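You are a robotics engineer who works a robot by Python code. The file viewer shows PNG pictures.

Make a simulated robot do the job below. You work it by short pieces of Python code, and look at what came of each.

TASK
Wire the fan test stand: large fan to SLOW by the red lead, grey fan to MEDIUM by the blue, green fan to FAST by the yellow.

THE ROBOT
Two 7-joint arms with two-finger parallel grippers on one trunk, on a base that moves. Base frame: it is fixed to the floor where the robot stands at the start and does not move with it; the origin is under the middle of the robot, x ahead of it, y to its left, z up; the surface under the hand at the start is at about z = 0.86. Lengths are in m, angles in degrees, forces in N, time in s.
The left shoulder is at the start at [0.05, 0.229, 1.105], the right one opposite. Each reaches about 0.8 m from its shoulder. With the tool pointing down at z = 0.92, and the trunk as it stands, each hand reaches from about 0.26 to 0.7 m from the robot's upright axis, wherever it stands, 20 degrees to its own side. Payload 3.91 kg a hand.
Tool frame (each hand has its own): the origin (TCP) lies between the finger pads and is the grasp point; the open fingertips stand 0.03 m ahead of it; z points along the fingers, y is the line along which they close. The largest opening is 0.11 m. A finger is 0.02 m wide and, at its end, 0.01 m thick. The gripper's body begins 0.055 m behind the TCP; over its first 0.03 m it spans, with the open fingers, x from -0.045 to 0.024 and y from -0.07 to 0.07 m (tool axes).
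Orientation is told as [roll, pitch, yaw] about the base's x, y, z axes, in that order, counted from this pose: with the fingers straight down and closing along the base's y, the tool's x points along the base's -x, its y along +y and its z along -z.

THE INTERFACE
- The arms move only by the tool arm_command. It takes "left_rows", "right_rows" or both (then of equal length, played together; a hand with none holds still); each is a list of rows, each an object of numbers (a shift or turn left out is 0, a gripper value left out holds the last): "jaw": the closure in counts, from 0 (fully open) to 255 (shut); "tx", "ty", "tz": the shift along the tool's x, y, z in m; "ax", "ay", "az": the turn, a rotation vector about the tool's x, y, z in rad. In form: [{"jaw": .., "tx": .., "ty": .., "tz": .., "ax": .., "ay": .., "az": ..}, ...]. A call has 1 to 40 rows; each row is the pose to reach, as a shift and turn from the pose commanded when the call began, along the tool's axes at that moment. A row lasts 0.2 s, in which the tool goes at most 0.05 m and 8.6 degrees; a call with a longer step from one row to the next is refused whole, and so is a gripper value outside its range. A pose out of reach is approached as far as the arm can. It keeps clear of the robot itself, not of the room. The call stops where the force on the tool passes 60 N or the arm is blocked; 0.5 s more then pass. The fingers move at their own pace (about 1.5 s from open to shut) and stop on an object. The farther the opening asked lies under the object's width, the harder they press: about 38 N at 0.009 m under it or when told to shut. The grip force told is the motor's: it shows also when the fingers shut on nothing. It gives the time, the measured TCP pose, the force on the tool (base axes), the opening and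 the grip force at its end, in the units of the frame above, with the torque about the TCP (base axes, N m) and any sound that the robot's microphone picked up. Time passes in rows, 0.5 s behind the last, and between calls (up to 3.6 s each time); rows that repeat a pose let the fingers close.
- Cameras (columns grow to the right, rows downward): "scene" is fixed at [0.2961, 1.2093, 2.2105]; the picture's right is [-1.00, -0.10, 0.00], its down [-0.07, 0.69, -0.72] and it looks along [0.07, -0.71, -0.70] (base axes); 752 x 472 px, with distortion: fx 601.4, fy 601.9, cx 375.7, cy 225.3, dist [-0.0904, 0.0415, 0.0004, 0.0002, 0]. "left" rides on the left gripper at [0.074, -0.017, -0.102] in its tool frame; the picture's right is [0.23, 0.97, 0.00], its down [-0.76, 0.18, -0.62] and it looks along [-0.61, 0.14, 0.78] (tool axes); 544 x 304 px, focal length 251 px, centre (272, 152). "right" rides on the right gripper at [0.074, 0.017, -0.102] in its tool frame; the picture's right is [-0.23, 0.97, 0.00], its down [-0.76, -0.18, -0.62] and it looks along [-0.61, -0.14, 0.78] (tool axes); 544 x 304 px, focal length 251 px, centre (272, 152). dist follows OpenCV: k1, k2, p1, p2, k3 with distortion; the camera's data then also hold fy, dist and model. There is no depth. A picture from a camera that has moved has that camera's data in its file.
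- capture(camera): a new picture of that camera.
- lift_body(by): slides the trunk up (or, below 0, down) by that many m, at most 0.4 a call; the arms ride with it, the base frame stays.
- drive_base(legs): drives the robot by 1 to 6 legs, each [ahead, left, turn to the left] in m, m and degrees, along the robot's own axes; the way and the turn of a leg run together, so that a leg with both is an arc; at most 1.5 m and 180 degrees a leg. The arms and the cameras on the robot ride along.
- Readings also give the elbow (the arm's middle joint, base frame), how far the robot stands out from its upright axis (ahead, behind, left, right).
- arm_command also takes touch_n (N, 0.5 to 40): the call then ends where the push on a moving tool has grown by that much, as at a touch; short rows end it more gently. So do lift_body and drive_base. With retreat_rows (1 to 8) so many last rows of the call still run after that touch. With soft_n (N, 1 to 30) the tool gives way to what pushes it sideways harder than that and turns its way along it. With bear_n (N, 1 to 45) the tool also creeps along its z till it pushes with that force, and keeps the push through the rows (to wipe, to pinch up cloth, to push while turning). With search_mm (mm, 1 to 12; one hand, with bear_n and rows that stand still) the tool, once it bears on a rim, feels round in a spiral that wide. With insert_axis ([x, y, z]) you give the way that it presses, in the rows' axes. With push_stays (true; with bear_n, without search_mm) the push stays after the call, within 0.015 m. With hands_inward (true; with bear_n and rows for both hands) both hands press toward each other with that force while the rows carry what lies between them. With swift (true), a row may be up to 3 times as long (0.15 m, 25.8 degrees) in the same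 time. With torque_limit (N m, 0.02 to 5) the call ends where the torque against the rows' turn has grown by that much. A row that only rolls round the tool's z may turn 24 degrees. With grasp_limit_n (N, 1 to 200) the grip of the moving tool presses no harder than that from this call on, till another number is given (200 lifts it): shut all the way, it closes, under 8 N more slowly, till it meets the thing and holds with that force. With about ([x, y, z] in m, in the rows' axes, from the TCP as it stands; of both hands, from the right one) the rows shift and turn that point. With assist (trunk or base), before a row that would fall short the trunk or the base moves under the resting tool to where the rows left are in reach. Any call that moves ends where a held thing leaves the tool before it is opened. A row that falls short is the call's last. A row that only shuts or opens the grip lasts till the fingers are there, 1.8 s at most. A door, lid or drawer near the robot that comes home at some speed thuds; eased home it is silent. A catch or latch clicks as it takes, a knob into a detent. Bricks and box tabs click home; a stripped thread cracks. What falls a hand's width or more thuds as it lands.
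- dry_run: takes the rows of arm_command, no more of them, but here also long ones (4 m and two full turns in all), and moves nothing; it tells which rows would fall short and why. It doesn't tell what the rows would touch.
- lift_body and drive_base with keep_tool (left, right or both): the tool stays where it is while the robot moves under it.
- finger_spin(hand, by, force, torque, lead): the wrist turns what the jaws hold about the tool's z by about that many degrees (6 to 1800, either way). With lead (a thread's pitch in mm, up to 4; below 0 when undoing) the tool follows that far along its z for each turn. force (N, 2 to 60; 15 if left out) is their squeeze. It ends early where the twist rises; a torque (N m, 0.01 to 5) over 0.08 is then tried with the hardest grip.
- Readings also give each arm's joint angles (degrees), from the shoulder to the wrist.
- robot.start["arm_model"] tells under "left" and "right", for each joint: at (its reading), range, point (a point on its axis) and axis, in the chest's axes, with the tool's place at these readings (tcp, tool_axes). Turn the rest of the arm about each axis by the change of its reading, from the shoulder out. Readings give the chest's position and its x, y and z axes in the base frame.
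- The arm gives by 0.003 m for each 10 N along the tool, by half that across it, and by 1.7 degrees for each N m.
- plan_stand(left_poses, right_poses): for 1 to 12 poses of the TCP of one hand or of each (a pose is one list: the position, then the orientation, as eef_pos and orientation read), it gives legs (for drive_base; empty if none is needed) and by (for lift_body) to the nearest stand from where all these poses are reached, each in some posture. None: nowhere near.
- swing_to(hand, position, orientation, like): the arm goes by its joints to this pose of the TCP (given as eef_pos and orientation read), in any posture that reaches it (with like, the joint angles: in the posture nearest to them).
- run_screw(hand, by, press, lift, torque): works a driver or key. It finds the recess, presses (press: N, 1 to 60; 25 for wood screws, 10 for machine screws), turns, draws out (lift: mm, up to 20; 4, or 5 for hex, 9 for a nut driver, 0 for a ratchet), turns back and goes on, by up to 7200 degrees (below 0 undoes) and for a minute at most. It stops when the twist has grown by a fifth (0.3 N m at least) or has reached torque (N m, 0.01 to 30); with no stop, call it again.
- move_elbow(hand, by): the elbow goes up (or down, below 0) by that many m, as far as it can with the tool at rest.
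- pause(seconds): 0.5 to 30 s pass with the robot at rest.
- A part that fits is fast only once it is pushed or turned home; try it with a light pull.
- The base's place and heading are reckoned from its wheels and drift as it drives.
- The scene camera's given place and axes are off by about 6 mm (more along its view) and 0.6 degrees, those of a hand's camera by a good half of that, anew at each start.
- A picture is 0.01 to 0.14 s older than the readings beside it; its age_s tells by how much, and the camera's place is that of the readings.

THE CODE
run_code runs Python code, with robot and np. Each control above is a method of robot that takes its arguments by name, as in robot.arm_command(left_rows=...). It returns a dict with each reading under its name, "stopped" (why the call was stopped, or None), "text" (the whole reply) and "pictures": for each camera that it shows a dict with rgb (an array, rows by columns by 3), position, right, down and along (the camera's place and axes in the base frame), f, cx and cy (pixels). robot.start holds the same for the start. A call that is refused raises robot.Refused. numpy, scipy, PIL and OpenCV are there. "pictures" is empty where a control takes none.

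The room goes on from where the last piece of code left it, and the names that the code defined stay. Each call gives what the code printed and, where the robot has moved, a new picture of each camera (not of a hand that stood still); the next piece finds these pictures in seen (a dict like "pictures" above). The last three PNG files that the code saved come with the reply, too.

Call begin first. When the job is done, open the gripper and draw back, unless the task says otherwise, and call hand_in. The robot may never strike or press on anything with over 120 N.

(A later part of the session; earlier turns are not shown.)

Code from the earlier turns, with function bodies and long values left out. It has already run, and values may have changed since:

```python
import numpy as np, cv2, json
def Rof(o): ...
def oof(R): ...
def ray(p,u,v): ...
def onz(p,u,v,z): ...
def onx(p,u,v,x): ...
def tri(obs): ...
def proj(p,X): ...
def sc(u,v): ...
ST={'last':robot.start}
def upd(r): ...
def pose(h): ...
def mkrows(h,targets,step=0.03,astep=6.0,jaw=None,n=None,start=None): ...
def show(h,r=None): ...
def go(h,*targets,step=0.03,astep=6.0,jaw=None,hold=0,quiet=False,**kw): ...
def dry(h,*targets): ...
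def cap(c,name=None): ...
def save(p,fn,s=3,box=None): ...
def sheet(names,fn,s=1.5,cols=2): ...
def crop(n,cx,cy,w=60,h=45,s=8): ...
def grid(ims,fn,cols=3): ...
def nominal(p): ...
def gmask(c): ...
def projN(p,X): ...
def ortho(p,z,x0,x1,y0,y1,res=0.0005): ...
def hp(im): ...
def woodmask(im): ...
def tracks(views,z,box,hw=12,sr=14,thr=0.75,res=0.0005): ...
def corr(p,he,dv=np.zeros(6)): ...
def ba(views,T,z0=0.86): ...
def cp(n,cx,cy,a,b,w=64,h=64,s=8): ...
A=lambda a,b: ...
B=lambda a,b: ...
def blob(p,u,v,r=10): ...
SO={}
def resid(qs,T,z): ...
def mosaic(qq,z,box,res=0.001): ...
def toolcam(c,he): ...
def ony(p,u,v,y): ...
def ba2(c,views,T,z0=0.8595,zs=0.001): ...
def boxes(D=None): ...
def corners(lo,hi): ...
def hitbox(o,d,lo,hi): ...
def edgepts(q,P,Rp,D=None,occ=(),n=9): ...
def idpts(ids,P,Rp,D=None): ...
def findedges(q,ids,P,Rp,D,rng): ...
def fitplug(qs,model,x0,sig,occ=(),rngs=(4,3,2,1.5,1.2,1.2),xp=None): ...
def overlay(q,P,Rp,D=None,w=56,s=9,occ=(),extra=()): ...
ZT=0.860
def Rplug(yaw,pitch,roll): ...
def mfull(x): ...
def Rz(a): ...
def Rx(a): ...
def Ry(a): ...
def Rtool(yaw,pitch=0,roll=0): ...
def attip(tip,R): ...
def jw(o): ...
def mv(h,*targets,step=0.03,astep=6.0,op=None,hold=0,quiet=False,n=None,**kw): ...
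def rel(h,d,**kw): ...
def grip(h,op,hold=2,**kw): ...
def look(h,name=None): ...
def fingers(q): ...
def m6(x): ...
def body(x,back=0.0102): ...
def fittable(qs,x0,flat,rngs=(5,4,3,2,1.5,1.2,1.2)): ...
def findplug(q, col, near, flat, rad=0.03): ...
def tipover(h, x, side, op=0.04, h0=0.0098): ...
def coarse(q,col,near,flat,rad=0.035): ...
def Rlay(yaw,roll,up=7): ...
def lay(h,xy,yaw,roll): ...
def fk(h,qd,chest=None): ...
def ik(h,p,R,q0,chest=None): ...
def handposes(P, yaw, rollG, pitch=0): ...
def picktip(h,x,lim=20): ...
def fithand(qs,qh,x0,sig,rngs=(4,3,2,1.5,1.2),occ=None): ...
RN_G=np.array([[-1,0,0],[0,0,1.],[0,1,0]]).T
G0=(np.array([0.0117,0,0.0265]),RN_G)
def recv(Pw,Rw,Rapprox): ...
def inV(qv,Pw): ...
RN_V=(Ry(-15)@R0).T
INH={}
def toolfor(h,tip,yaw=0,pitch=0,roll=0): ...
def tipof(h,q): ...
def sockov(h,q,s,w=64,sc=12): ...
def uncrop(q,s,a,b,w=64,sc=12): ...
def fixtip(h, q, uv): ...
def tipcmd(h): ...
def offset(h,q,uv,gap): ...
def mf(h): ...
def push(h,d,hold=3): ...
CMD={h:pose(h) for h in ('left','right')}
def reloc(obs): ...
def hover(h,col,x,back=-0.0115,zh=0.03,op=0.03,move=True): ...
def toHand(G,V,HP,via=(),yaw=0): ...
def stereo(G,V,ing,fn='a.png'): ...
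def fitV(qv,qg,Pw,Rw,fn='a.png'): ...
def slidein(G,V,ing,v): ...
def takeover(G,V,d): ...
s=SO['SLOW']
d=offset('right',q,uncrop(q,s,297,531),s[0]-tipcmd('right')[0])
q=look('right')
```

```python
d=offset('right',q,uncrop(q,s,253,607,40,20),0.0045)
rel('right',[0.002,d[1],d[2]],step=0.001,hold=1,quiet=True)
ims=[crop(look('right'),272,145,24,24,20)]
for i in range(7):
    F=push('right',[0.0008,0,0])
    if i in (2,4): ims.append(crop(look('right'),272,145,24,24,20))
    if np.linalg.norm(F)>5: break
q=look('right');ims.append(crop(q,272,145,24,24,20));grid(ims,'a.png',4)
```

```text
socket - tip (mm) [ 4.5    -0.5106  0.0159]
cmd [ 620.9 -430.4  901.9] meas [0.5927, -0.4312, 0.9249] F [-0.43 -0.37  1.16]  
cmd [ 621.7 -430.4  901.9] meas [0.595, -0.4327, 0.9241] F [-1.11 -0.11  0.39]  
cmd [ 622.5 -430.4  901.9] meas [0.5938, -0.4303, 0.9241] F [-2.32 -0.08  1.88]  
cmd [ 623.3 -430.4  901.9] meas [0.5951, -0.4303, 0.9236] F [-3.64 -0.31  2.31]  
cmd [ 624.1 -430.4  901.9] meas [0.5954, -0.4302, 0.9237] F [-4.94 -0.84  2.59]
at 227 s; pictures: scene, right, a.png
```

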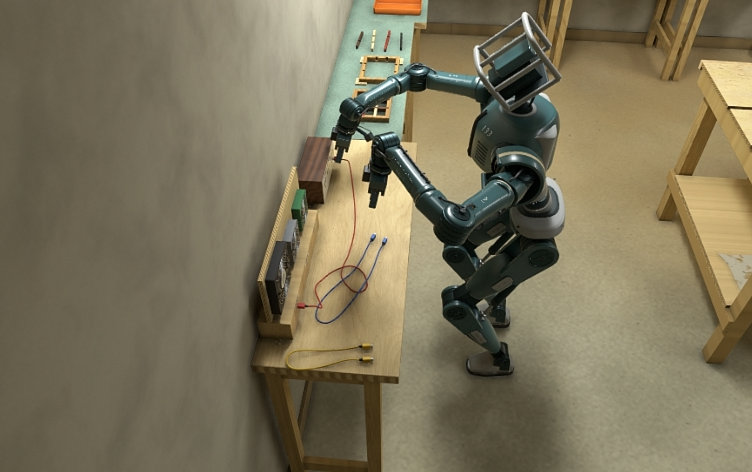

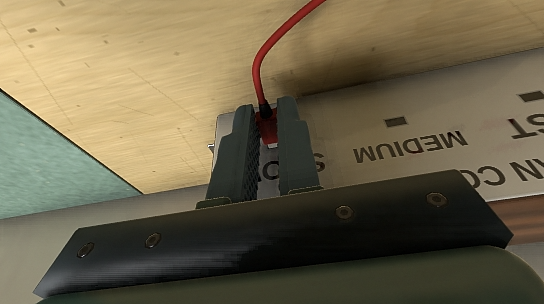

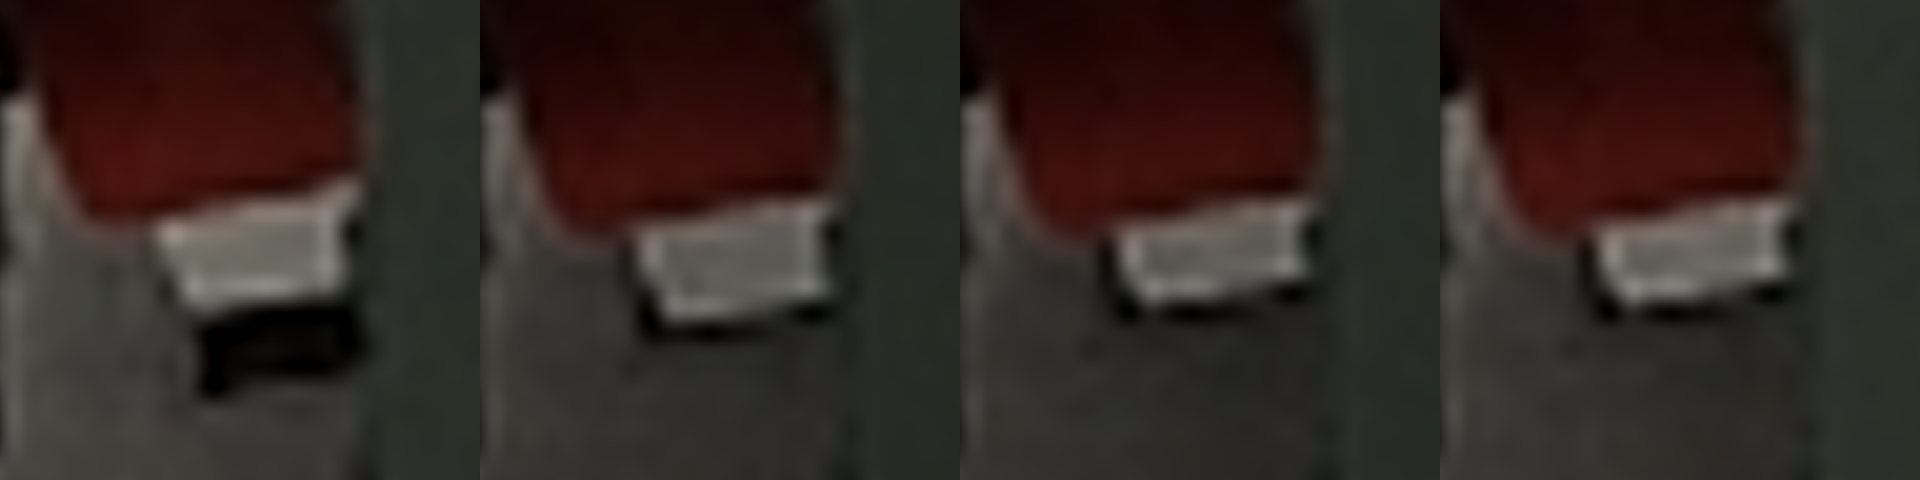

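```python
def seat(h,fmax=17,nmax=26):
    snap=False;F=mf(h)
    for i in range(nmax):
        lat=np.clip(np.where(abs(F[1:])>1.0,F[1:]*0.00018,0),-0.0004,0.0004)
        F=push(h,[0.0008,*lat]);snap|='heard' in ST['last']['text']
        if -F[0]>fmax or ST['last']['stopped']: break
    return snap
snap=seat('right');print(snap)
q=look('right');grid([crop(q,272,145,40,40,16)],'a.png',1)
```

```text
cmd [ 624.9 -430.4  902.3] meas [0.5955, -0.4313, 0.9242] F [-6.02  0.04  2.02]  
cmd [ 625.7 -430.4  902.7] meas [0.5956, -0.4313, 0.9243] F [-5.08  0.55  0.97]  
cmd [ 626.5 -430.4  902.7] meas [0.5959, -0.4313, 0.9243] F [-6.86  0.5   0.82]  
cmd [ 627.3 -430.4  902.7] meas [0.5971, -0.4292, 0.9242] F [-8.43 -0.21  0.95]  
cmd [ 628.1 -430.4  902.7] meas [0.5974, -0.4292, 0.9243] F [-9.16  0.01  1.05]  
cmd [ 628.9 -430.4  902.9] meas [0.5975, -0.4292, 0.9243] F [-9.93  0.6   1.05]  
cmd [ 629.7 -430.4  903.1] meas [0.5997, -0.4301, 0.9245] F [-8.27  0.01  1.57]  
cmd [ 630.5 -430.4  903.4] meas [0.6013, -0.4308, 0.9243] F [-7.57 -1.06  0.1 ]  ['heard: snap']
cmd [ 631.3 -430.6  903.4] meas [0.5998, -0.4305, 0.9252] F [-8.22 -0.3  -0.08]  
cmd [ 632.1 -430.6  903.4] meas [0.6017, -0.4305, 0.9241] F [-10.42  -0.32   0.09]  
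cmd [ 632.9 -430.6  903.4] meas [0.6017, -0.4305, 0.9241] F [-12.14  -0.89   1.24]  
cmd [ 633.7 -430.6  903.6] meas [0.6019, -0.4305, 0.9243] F [-14.07  -1.08   0.42]  
cmd [ 634.5 -430.8  903.6] meas [0.6019, -0.4304, 0.9243] F [-14.18  -1.57  -0.42]  
cmd [ 635.3 -431.1  903.6] meas [0.602, -0.4305, 0.9243] F [-16.74  -0.72  -0.03]  
cmd [ 636.1 -431.1  903.6] meas [0.6021, -0.4305, 0.9244] F [-19.04  -1.53   1.71]  
True
at 241 s; pictures: scene, right, a.png
```

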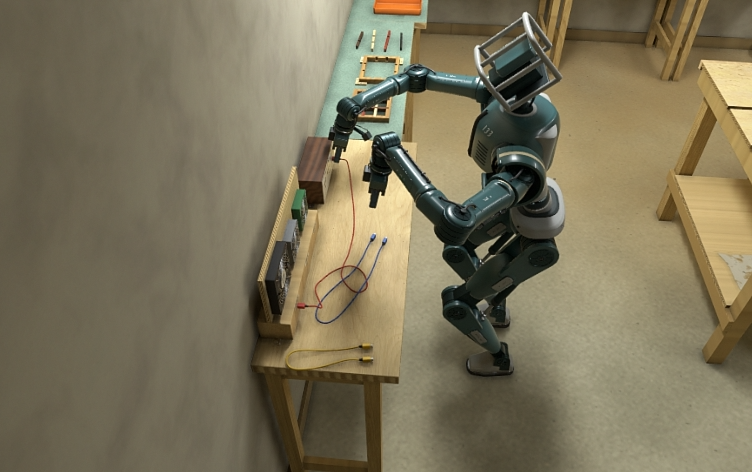

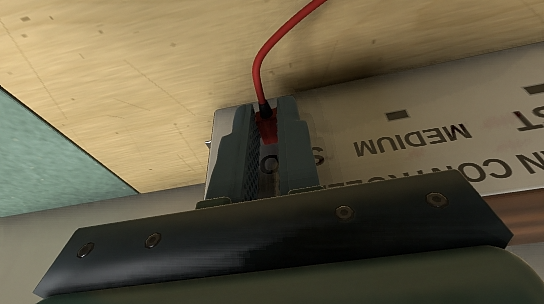

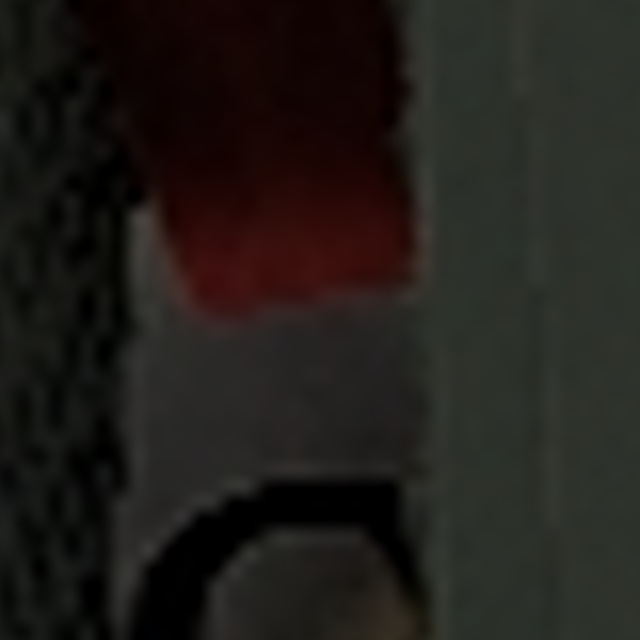

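```python
def finish(h):
    F=push(h,[-0.005,0,0]);n=0
    while F[0]<1.5 and n<8: F=push(h,[-0.0007,0,0]);n+=1
    push(h,[0.004,0,0]);push(h,[-0.0025,0,0])
    grip(h,0.03,hold=2)
    Rv=CMD[h][1];mv(h,(CMD[h][0]-Rv[:,2]*0.055,Rv),step=0.008,quiet=True)
finish('right')
mv('right',([0.55,-0.40,0.99],Rtool(-30,-5)),op=0.11,hold=1)
q=look('right');c=projN(q,SO['SLOW']-[0.01,0,0])[0];grid([crop(q,c[0],c[1],80,60,10)],'a.png',1)
```

```text
cmd [ 631.1 -431.1  903.6] meas [0.6018, -0.4305, 0.924] F [-7.31 -0.23  0.44]  
cmd [ 630.4 -431.1  903.6] meas [0.6016, -0.4306, 0.924] F [-4.41  1.85 -0.26]  
cmd [ 629.7 -431.1  903.6] meas [0.6015, -0.4306, 0.9239] F [-2.82  1.51  0.34]  
cmd [ 629.  -431.1  903.6] meas [0.6015, -0.4306, 0.9239] F [-2.85  1.36  0.75]  
cmd [ 628.3 -431.1  903.6] meas [0.6015, -0.4306, 0.9239] F [0.01 2.82 0.19]  
cmd [ 627.6 -431.1  903.6] meas [0.6013, -0.4308, 0.9238] F [2.28 4.74 0.14]  
cmd [ 631.6 -431.1  903.6] meas [0.6016, -0.4307, 0.9241] F [-7.26  2.51  0.15]  
cmd [ 629.1 -431.1  903.6] meas [0.6015, -0.4306, 0.924] F [-2.15  2.2   0.2 ]  
right t 251.2 pos [0.6015, -0.4323, 0.9262] ori [0.2, -14.5, -0.3] F [0.8, 0.1, 0.1] T [-0.02, -0.03, 0.01] open 0.0303 grip 0.1 J [88.8, 20.0, -88.4, 70.5, -102.7, 81.4, -128.5] stop None
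right t 254.6 pos [0.5508, -0.3999, 0.9904] ori [-0.2, -4.7, -30.2] F [-0.1, 0.1, 0.7] T [0.01, 0.01, 0.0] open 0.1099 grip 0.0 J [94.6, 15.0, -84.5, 70.2, -92.9, 97.5, -95.0] stop None
at 255 s; pictures: scene, right, a.png
```

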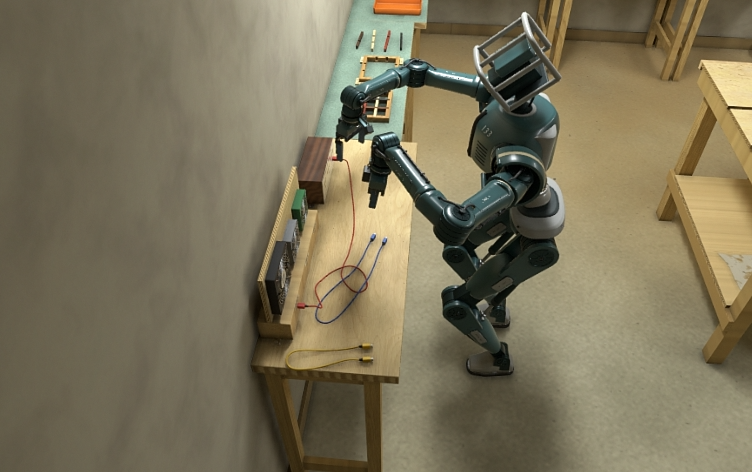

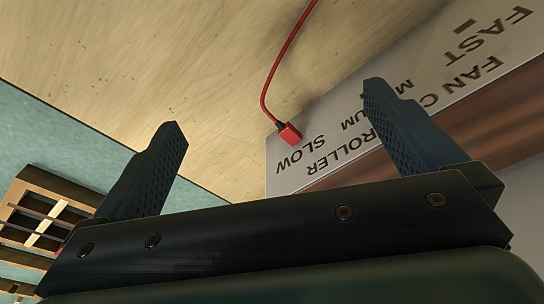

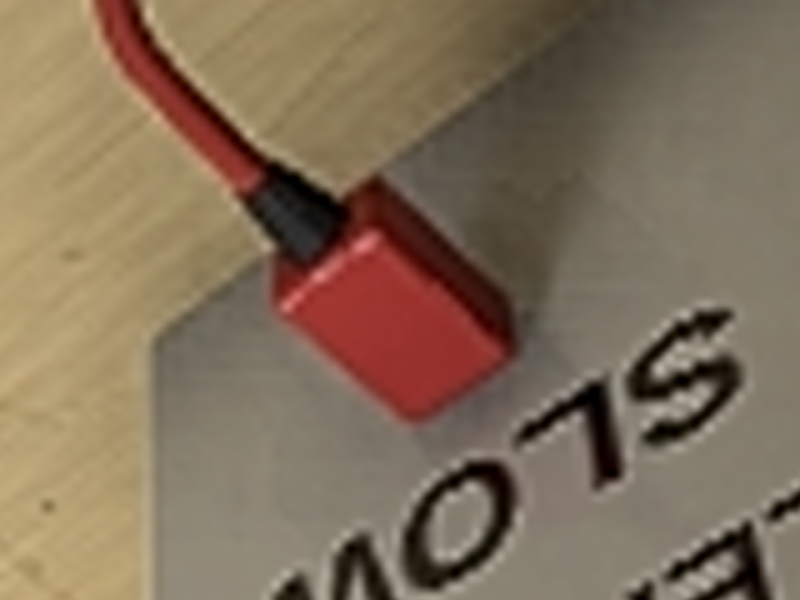

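```python
mv('right',([0.44,-0.55,1.06],Rtool(-10,-10)),op=0.032,quiet=True)
mv('left',([0.44,-0.09,0.99],Rtool(-100)),op=0.06,hold=1)
q=look('left');x=coarse(q,'blue',[0.447,-0.105],False,rad=0.015);x,ov=fittable([q],x,False,rngs=(3,2,1.5,1.2));save(q,'a.png')
x=hover('left','blue',x)
```

```text
left t 260.4 pos [0.4401, -0.0896, 0.9907] ori [-0.1, 0.3, -100.0] F [0.8, 0.1, -0.7] T [0.0, -0.02, -0.01] open 0.0602 grip 0.1 J [102.0, 54.3, -92.6, 106.4, 98.6, -95.2, -47.6] stop None
coarse [   2.8629    0.4425   -0.101  -108.    ]
plug [   0.4425   -0.1016    0.8666 -107.3481    0.1572   89.9477] rms 0.6
left t 261.8 pos [0.4417, -0.1112, 0.9189] ori [0.0, 0.0, -107.2] F [-0.1, -0.2, 0.4] T [-0.02, 0.01, 0.0] open 0.0298 grip 0.0 J [93.7, 51.8, -95.1, 107.8, 91.6, -87.3, -51.4] stop None
cmd-picture [ 0.1934 -0.1916 -1.3479]
coarse [   2.8934    0.443    -0.1016 -108.    ]
plug [   0.4427   -0.1013    0.8667 -107.65      0.1171   90.0417] rms 0.69
at 262 s; pictures: scene, right, left, a.png, c.png
```

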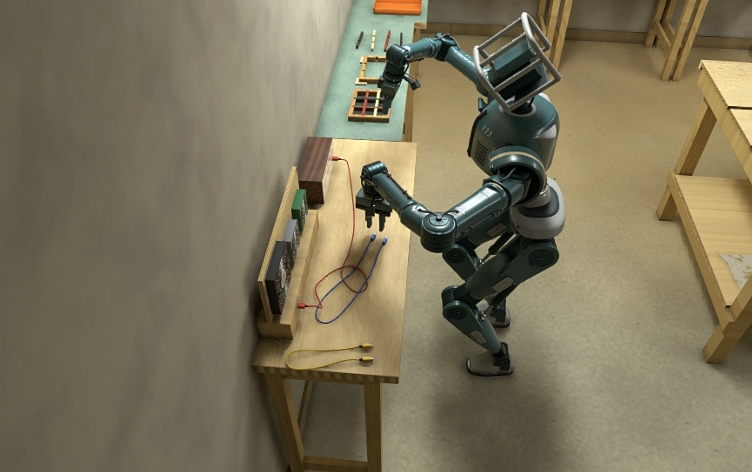

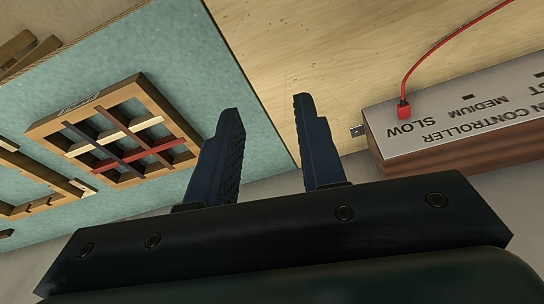

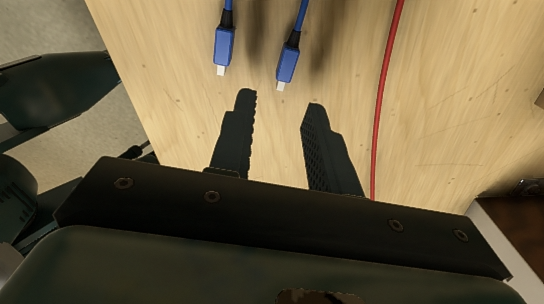

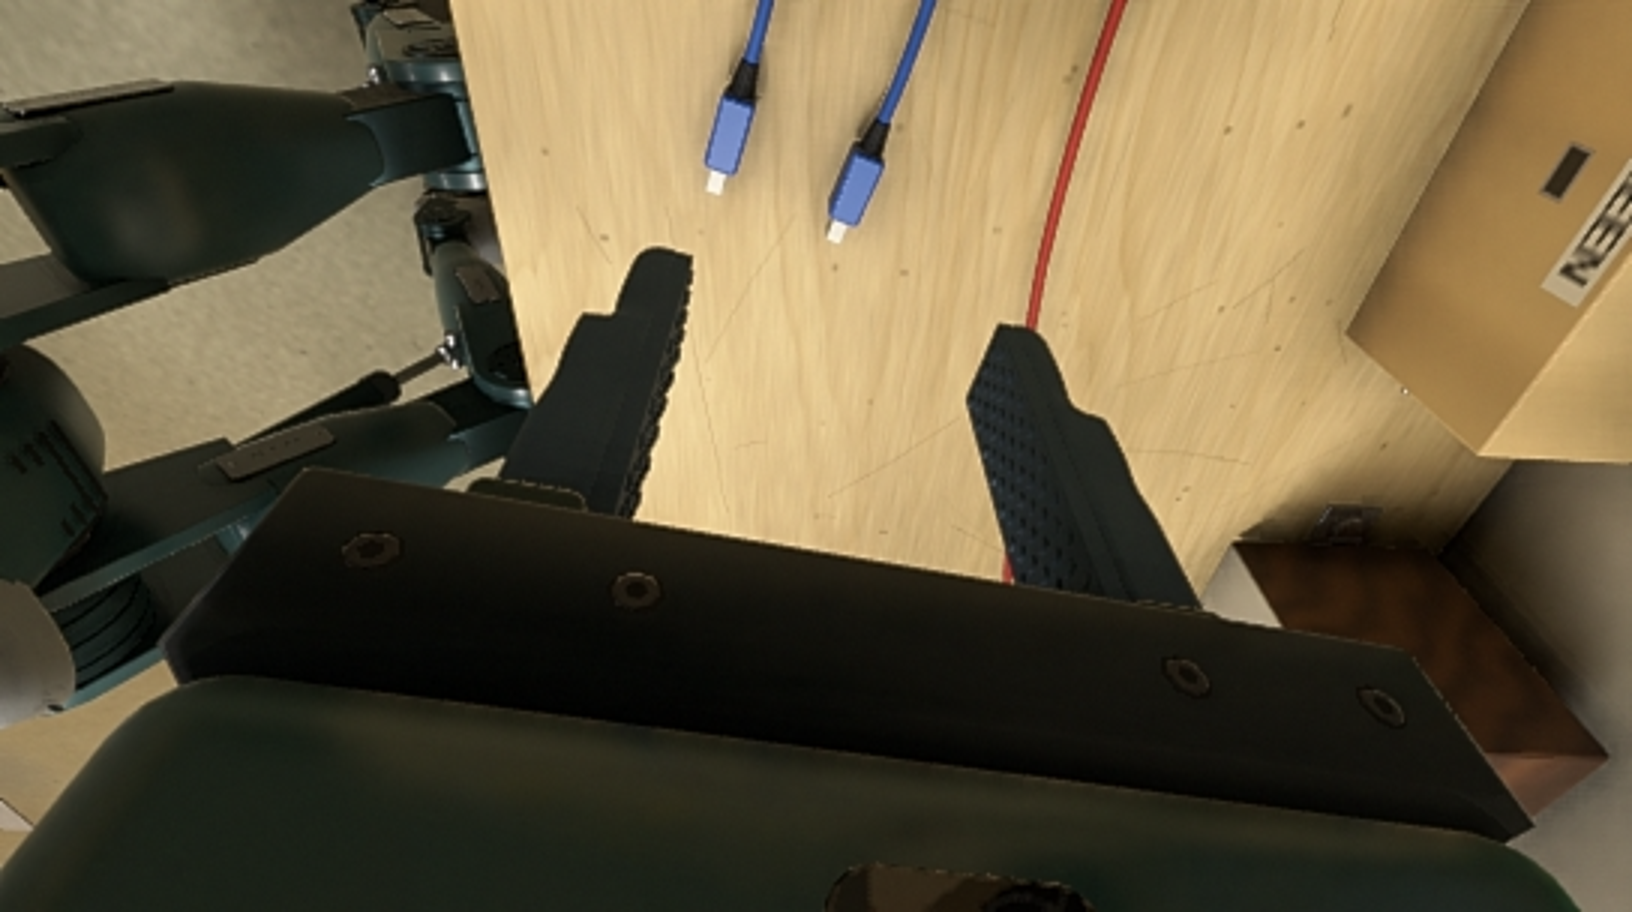

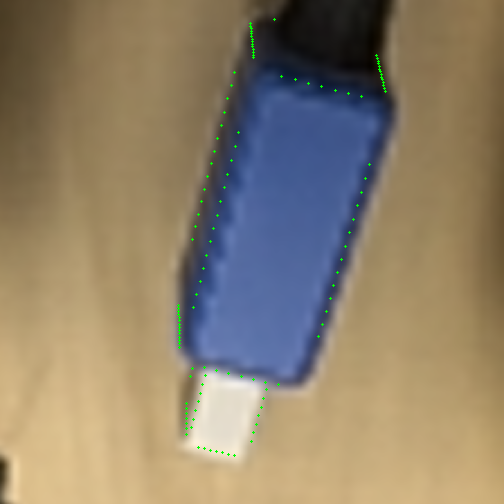

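```python
def picktip(h,x,lim=20):
    c=body(x,-0.0122);R=Rtool(x[3])
    mv(h,attip([c[0],c[1],ZT+0.017],R),step=0.006,op=0.016,hold=1,quiet=True)
    mv(h,attip([c[0],c[1],ZT+0.003],R),step=0.004,hold=1)
    q1=look(h);pg,ov=fithand([q1],q1,(np.array([0.0125,0,0.026]),RN_G),[.003,.002,.0004,.3,.3,3],rngs=(5,4,3,2,1.5,1.2))
    d=np.clip(np.array([pg[0][0]-0.0118,pg[0][1],0]),-0.002,0.002)
    rel(h,R@d,step=0.001,hold=1,quiet=True)
    grip(h,0.0,hold=5,grasp_limit_n=lim)
    q2=look(h)
    rel(h,[0,0,0.035],step=0.008)
    q3=look(h);ing,ov2=fithand([q3],q3,G0,[.002,.0003,.0005,.5,1,.5])
    grid(ov+[crop(q2,272,95,63,63,8)]+ov2,'a.png',3)
    return ing
ing=picktip('left',x)
```

```text
left t 263.9 pos [0.4376, -0.114, 0.894] ori [0.1, 0.1, -107.5] F [0.0, -0.3, -0.4] T [0.03, 0.0, 0.02] open 0.0162 grip 0.0 J [92.2, 51.6, -98.0, 108.3, 89.2, -83.6, -50.9] stop None
in hand [0.0143 0.001  0.0259] turn [-0.0284  0.0212 -0.5497] rms 0.56 sd [0.0002 0.0001 0.0004 0.2639 0.2922 0.334 ]
left t 266.8 pos [0.4393, -0.111, 0.8935] ori [0.1, 0.1, -107.5] F [0.4, -0.5, -0.1] T [0.01, 0.01, -0.01] open 0.0042 grip 19.9 J [92.1, 51.7, -97.9, 107.9, 89.2, -83.7, -51.4] stop None
left t 268.2 pos [0.4394, -0.1104, 0.9293] ori [0.1, 0.1, -107.5] F [0.2, 0.5, -0.2] T [0.0, -0.01, 0.01] open 0.0042 grip 19.4 J [95.2, 52.0, -95.3, 108.1, 92.6, -87.9, -51.6] stop None
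in hand [0.0127 0.     0.0259] turn [ 0.0041 -0.0024 -0.1765] rms 0.58 sd [0.0002 0.0001 0.0004 0.3713 0.8277 0.3011]
at 268 s; pictures: scene, left, a.png
```

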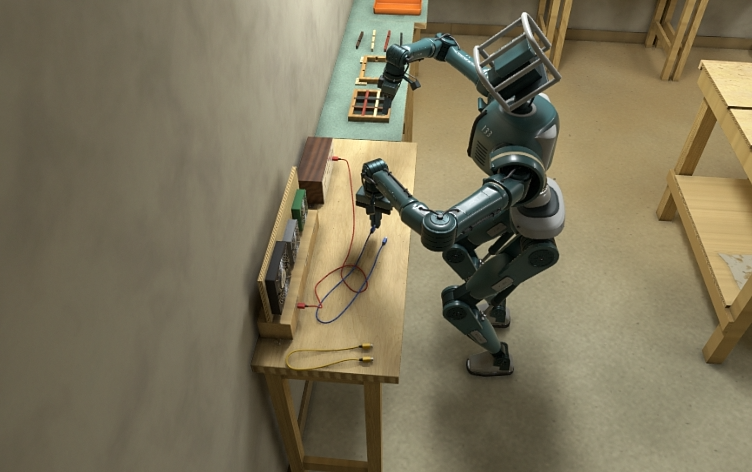

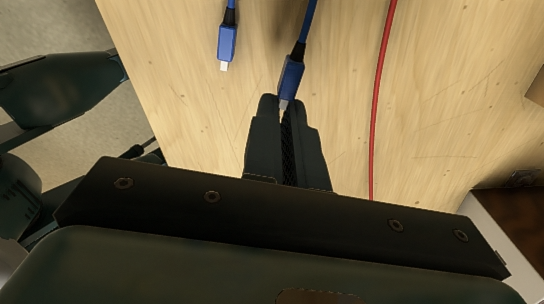

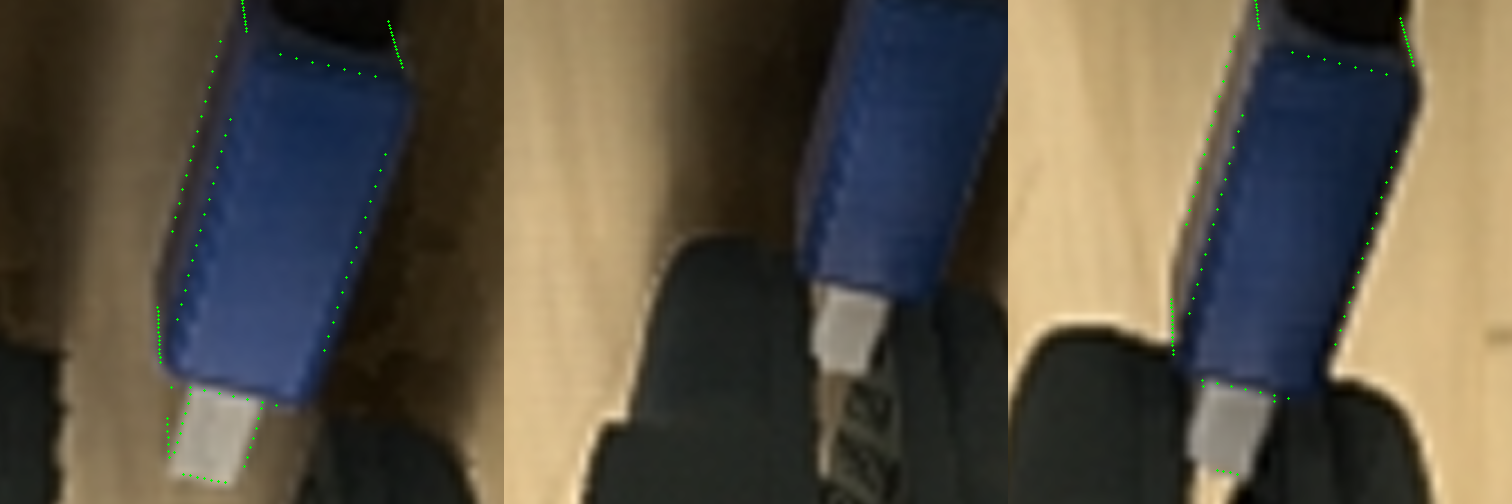

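```python
mv('left',([0.45,-0.21,0.95],Rtool(-85)),step=0.008,astep=3)
g,v=toHand('left','right',[0.52,-0.30,0.945],via=[([0.48,-0.26,0.965],Rtool(-45,0,-15))])
ing,qg,qv,Pw,Rw=stereo('left','right',ing);print(Pw,Rw[:,0])
p=cap('scene');save(p,'b.png',5,(270,130,420,380))
```

```text
left t 271.3 pos [0.4491, -0.211, 0.9499] ori [0.0, 0.0, -85.3] F [-0.4, -0.1, 0.4] T [-0.01, 0.02, 0.03] open 0.0042 grip 20.0 J [97.1, 35.2, -93.8, 102.0, 95.8, -89.1, -18.7] stop None
left t 276.8 pos [0.5323, -0.2794, 0.9675] ori [-45.1, 0.2, 0.1] F [-1.1, -0.1, 0.0] T [0.01, 0.0, 0.01] open 0.0042 grip 20.3 J [84.0, 35.8, -82.8, 82.6, 118.4, -61.7, 38.6] stop None
right t 280.3 pos [0.4892, -0.347, 0.9903] ori [45.8, -10.7, -10.6] F [0.1, -0.5, -1.1] T [-0.02, 0.0, 0.02] open 0.0317 grip 0.2 J [78.2, 37.5, -73.6, 105.7, -93.9, 54.4, -108.4] stop None
in hand [ 0.0135 -0.0002  0.0255] turn [-0.2335 -1.1826  0.4635] rms 0.71 sd [0.0001 0.0001 0.0001 0.4475 0.5859 0.3537]
[ 0.52   -0.2973  0.9489] [0.9998 0.0135 0.0162]
at 280 s; pictures: scene, right, left, a.png, b.png
```

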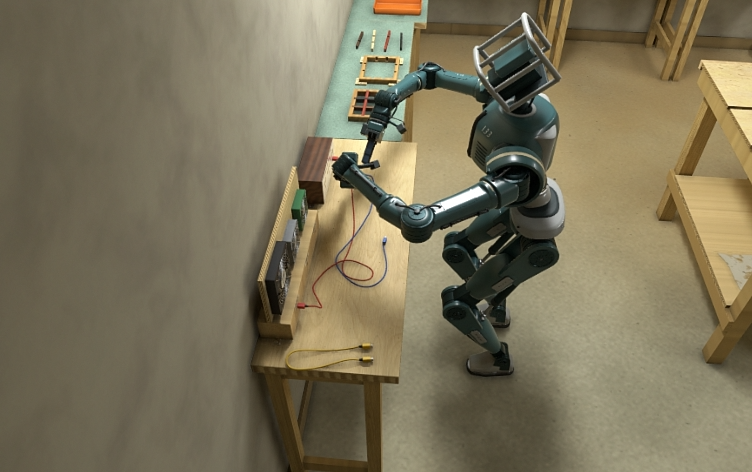

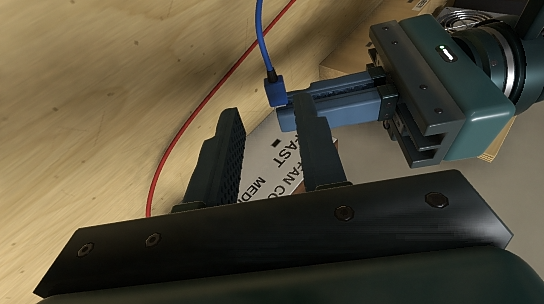

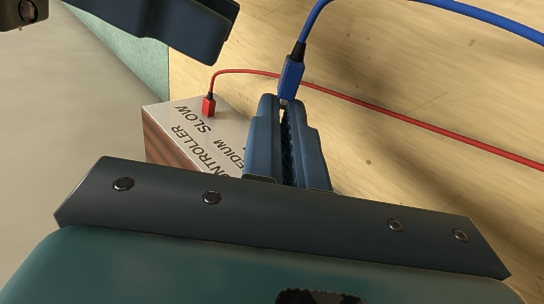

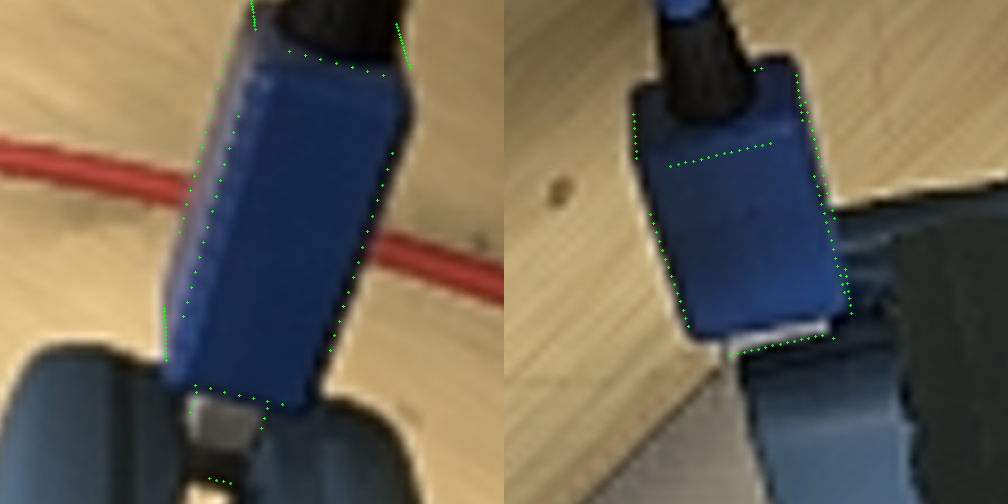

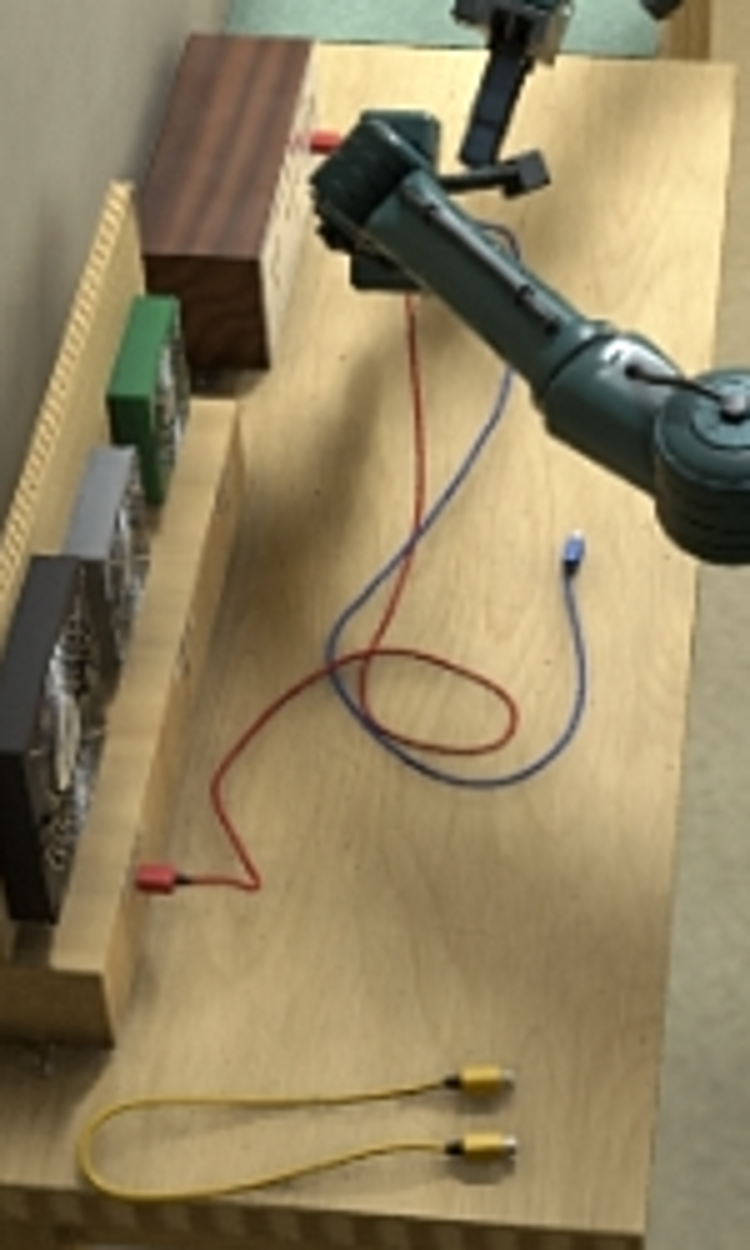

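```python
def findedges(q,ids,P,Rp,D,rng):
    X,Dr=idpts(ids,P,Rp,D);uv=projN(q,X)[0];tg=projN(q,X+Dr*0.01)[0]-uv;tg/=np.linalg.norm(tg,axis=1,keepdims=True);nr=np.c_[-tg[:,1],tg[:,0]]
    s=np.arange(-rng-1,rng+1.01,0.25);im=q['rgb'].astype(np.float32);prof=0
    for k in (-0.7,0,0.7):
        g=(uv[:,None]+k*tg[:,None]+s[None,:,None]*nr[:,None]).astype(np.float32)
        prof=prof+cv2.remap(im,g[...,0],g[...,1],cv2.INTER_CUBIC,borderMode=cv2.BORDER_REPLICATE)/3
    gr=prof[:,4:]-prof[:,:-4];gm=gr.mean(-1,keepdims=True)
    lw=np.array([0.05 if i[0]==0 else 0.5 for i in ids])[:,None]
    G=np.sqrt(lw*(gm[...,0]**2)+3*((gr-gm)**2).sum(-1));ss=s[2:-2]
    sc_=G*np.exp(-0.5*(ss/(rng*0.9))**2);k=sc_.argmax(1);k=np.clip(k,2,len(ss)-3);ii=np.arange(len(k))
    wn=np.stack([G[ii,k+j] for j in range(-2,3)],1)**2;off=ss[k]+0.25*(wn*np.arange(-2,3)).sum(1)/(wn.sum(1)+1e-9)
    w=np.clip(G[ii,k]/25,0,1)*((uv[:,0]>2)&(uv[:,0]<541)&(uv[:,1]>2)&(uv[:,1]<301))
    return uv+off[:,None]*nr,nr,w
ing,pv=slidein('left','right',ing,v)
```

```text
in hand [ 0.0134 -0.0001  0.0256] turn [-0.5819  0.5271 -0.6365] rms 0.54 sd [0.0001 0.0001 0.0001 0.4338 0.5776 0.3404]
in hand [ 0.0136 -0.0002  0.025 ] turn [0.2934 0.9673 0.4684] rms 0.47 sd [0.0001 0.0001 0.0001 0.608  0.624  0.4231]
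right t 283.4 pos [0.4996, -0.315, 0.9651] ori [46.6, -10.5, -10.7] F [0.3, 0.3, -1.1] T [-0.01, -0.02, 0.0] open 0.0317 grip 0.1 J [76.2, 31.8, -75.7, 101.1, -97.9, 51.6, -107.6] stop None
in hand [-0.0126  0.0001  0.0278] turn [0.1344 0.0433 0.2159] rms 0.37 sd [0.0004 0.0001 0.0006 0.4562 0.4724 0.3874]
at 283 s; pictures: scene, right, b.png, a.png
```

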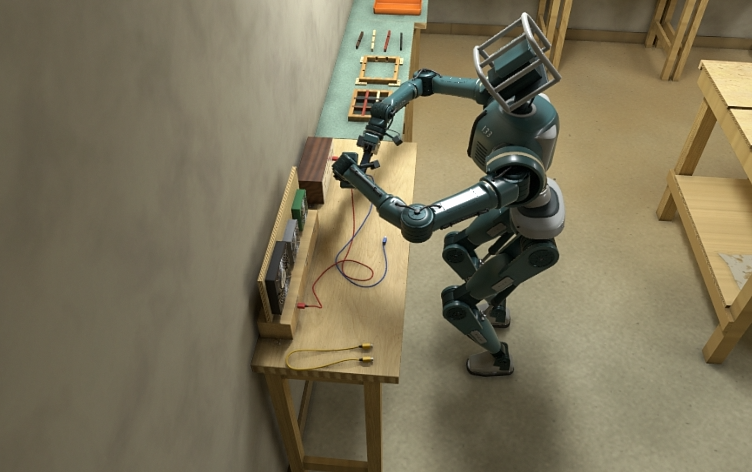

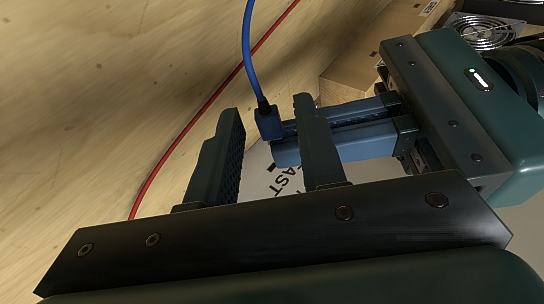

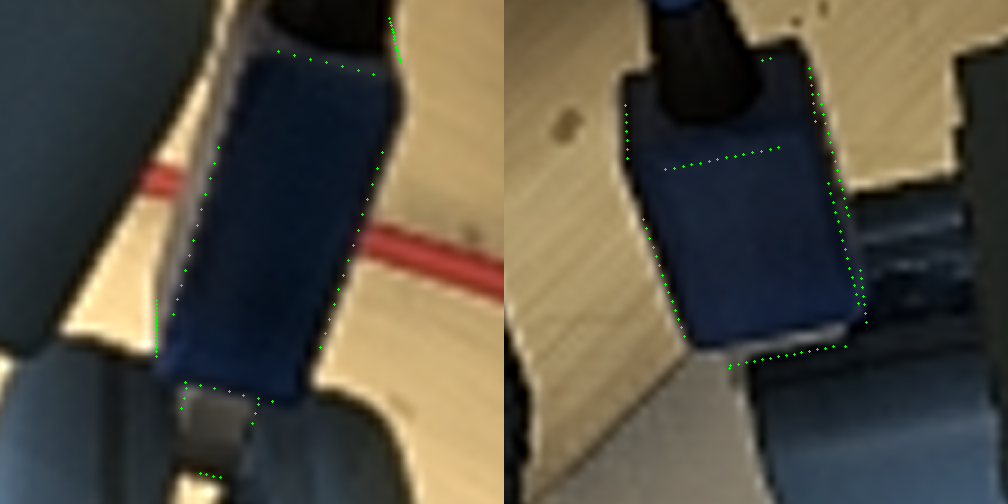

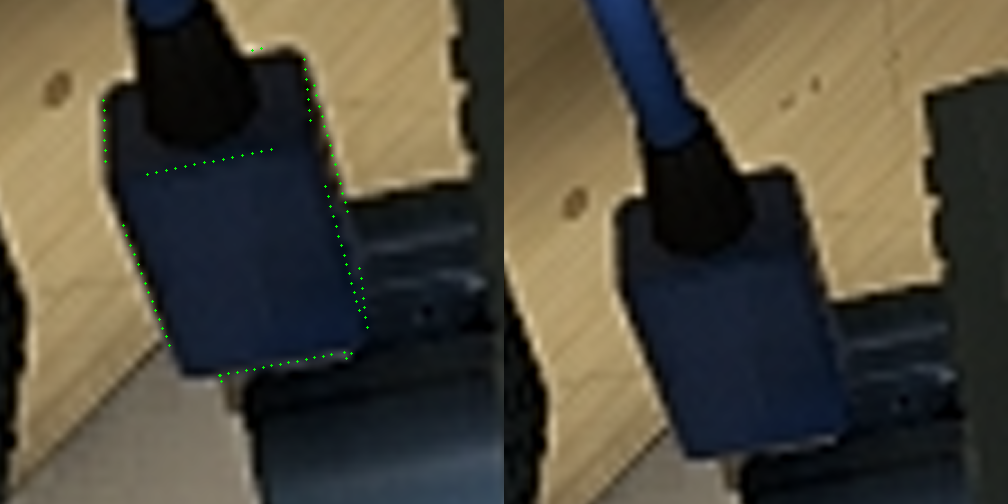

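```python
TV=np.array([-0.0145,0,0.0268])
inv,qg,qv=takeover('left','right',pv[0]-TV)
```

```text
right t 285.9 pos [0.4979, -0.3132, 0.9641] ori [46.3, -10.2, -10.7] F [-0.1, 0.4, -0.2] T [0.01, 0.02, 0.0] open 0.013 grip 23.8 J [76.1, 31.6, -75.8, 101.0, -98.0, 51.7, -107.3] stop None
left [0.2, 0.4, 0.4]
right t 290.3 pos [0.4979, -0.3132, 0.9641] ori [46.4, -10.3, -10.6] F [-0.7, -0.2, 0.2] T [0.01, 0.01, 0.0] open 0.013 grip 23.3 J [76.7, 31.6, -75.9, 101.1, -97.6, 51.8, -107.1] stop None
in hand [-0.0146 -0.0001  0.0261] turn [-0.2228 -1.3323  0.0171] rms 0.54 sd [0.0001 0.0003 0.0001 0.4786 0.8249 0.476 ]
at 290 s; pictures: scene, right, left, a.png
```

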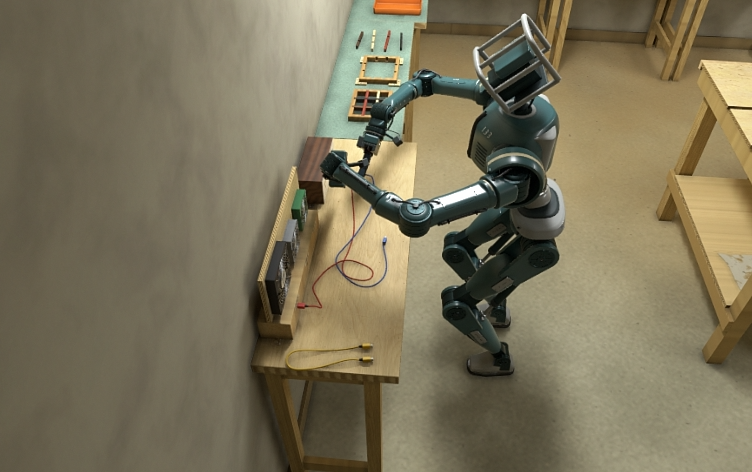

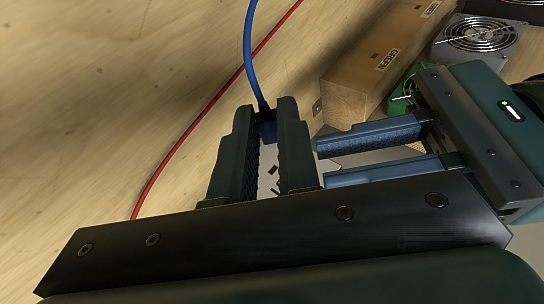

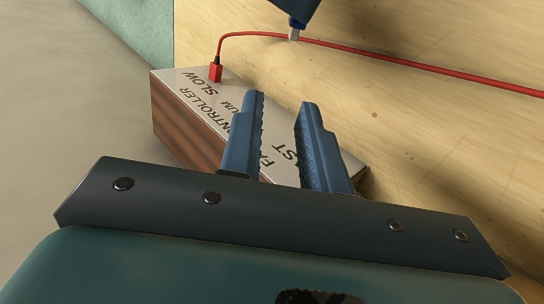

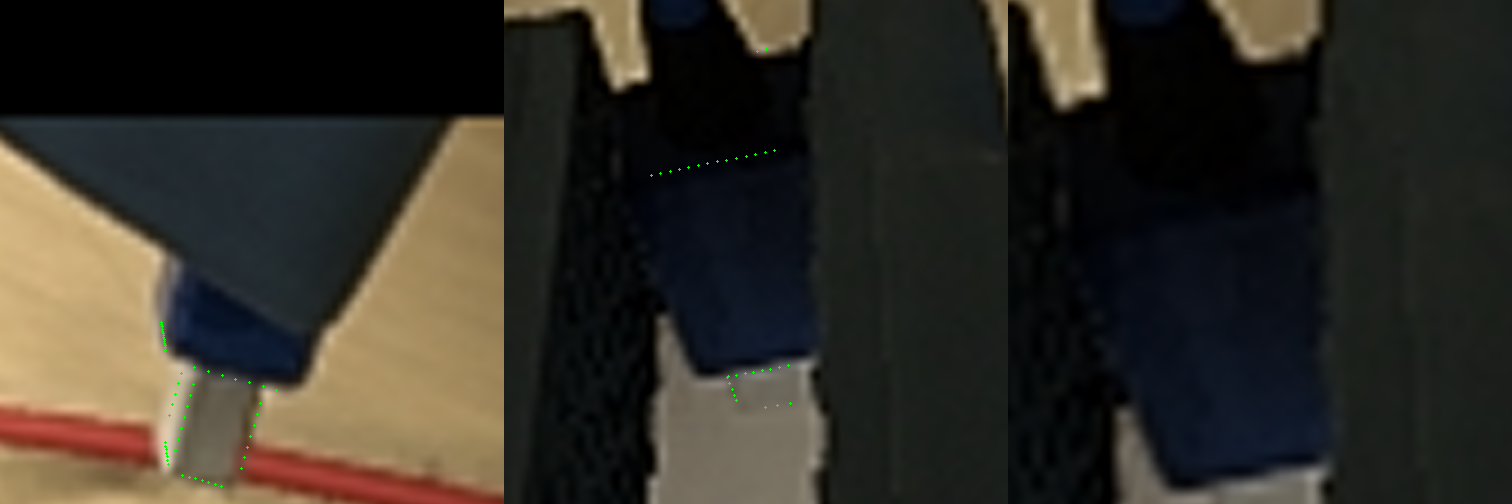

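```python
mv('left',([0.52,-0.15,1.03],Rtool(5,0,-25)),([0.44,-0.05,1.05],Rtool(0,-10,0)),quiet=True)
INH['right']=(np.array([-0.0145,-0.0001,0.0263]),Ry(-0.6)@RN_V)
s=SO['MEDIUM']
mv('right',toolfor('right',[0.55,-0.335,0.94],0,0,15),toolfor('right',s+[-0.05,0,0.015]),step=0.008,astep=4)
mv('right',toolfor('right',s+[-0.025,0.0,0]),step=0.006,hold=1,quiet=True)
q0=look('right');print('tip',tipof('right',q0),tipcmd('right'),'socket',s)
mv('right',toolfor('right',s+[-0.0065,0.0,0]),step=0.003,hold=2,touch_n=4)
q=look('right');print('tip',tipof('right',q),tipcmd('right'),'socket',s)
grid([sockov('right',q0,s,40,20),sockov('right',q,s,40,20)],'a.png',2)
```

```text
right t 295.9 pos [0.5453, -0.356, 0.9395] ori [0.3, -14.4, 0.0] F [0.5, 0.5, -0.1] T [-0.01, 0.02, 0.01] open 0.013 grip 23.9 J [92.5, 14.1, -90.6, 79.2, -100.6, 84.2, -114.4] stop None
tip [ 0.5979 -0.3541  0.9009] [ 0.5984 -0.3545  0.9021] socket [ 0.6231 -0.3548  0.9025]
right t 299.3 pos [0.59, -0.3551, 0.9245] ori [-0.2, -14.3, 0.2] F [0.5, 0.8, 0.2] T [0.0, -0.03, 0.0] open 0.013 grip 23.6 J [90.9, 9.0, -91.2, 65.4, -100.9, 81.7, -122.8] stop None
tip [ 0.6149 -0.355   0.9036] [ 0.6166 -0.3548  0.9025] socket [ 0.6231 -0.3548  0.9025]
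at 299 s; pictures: scene, right, left, a.png
```

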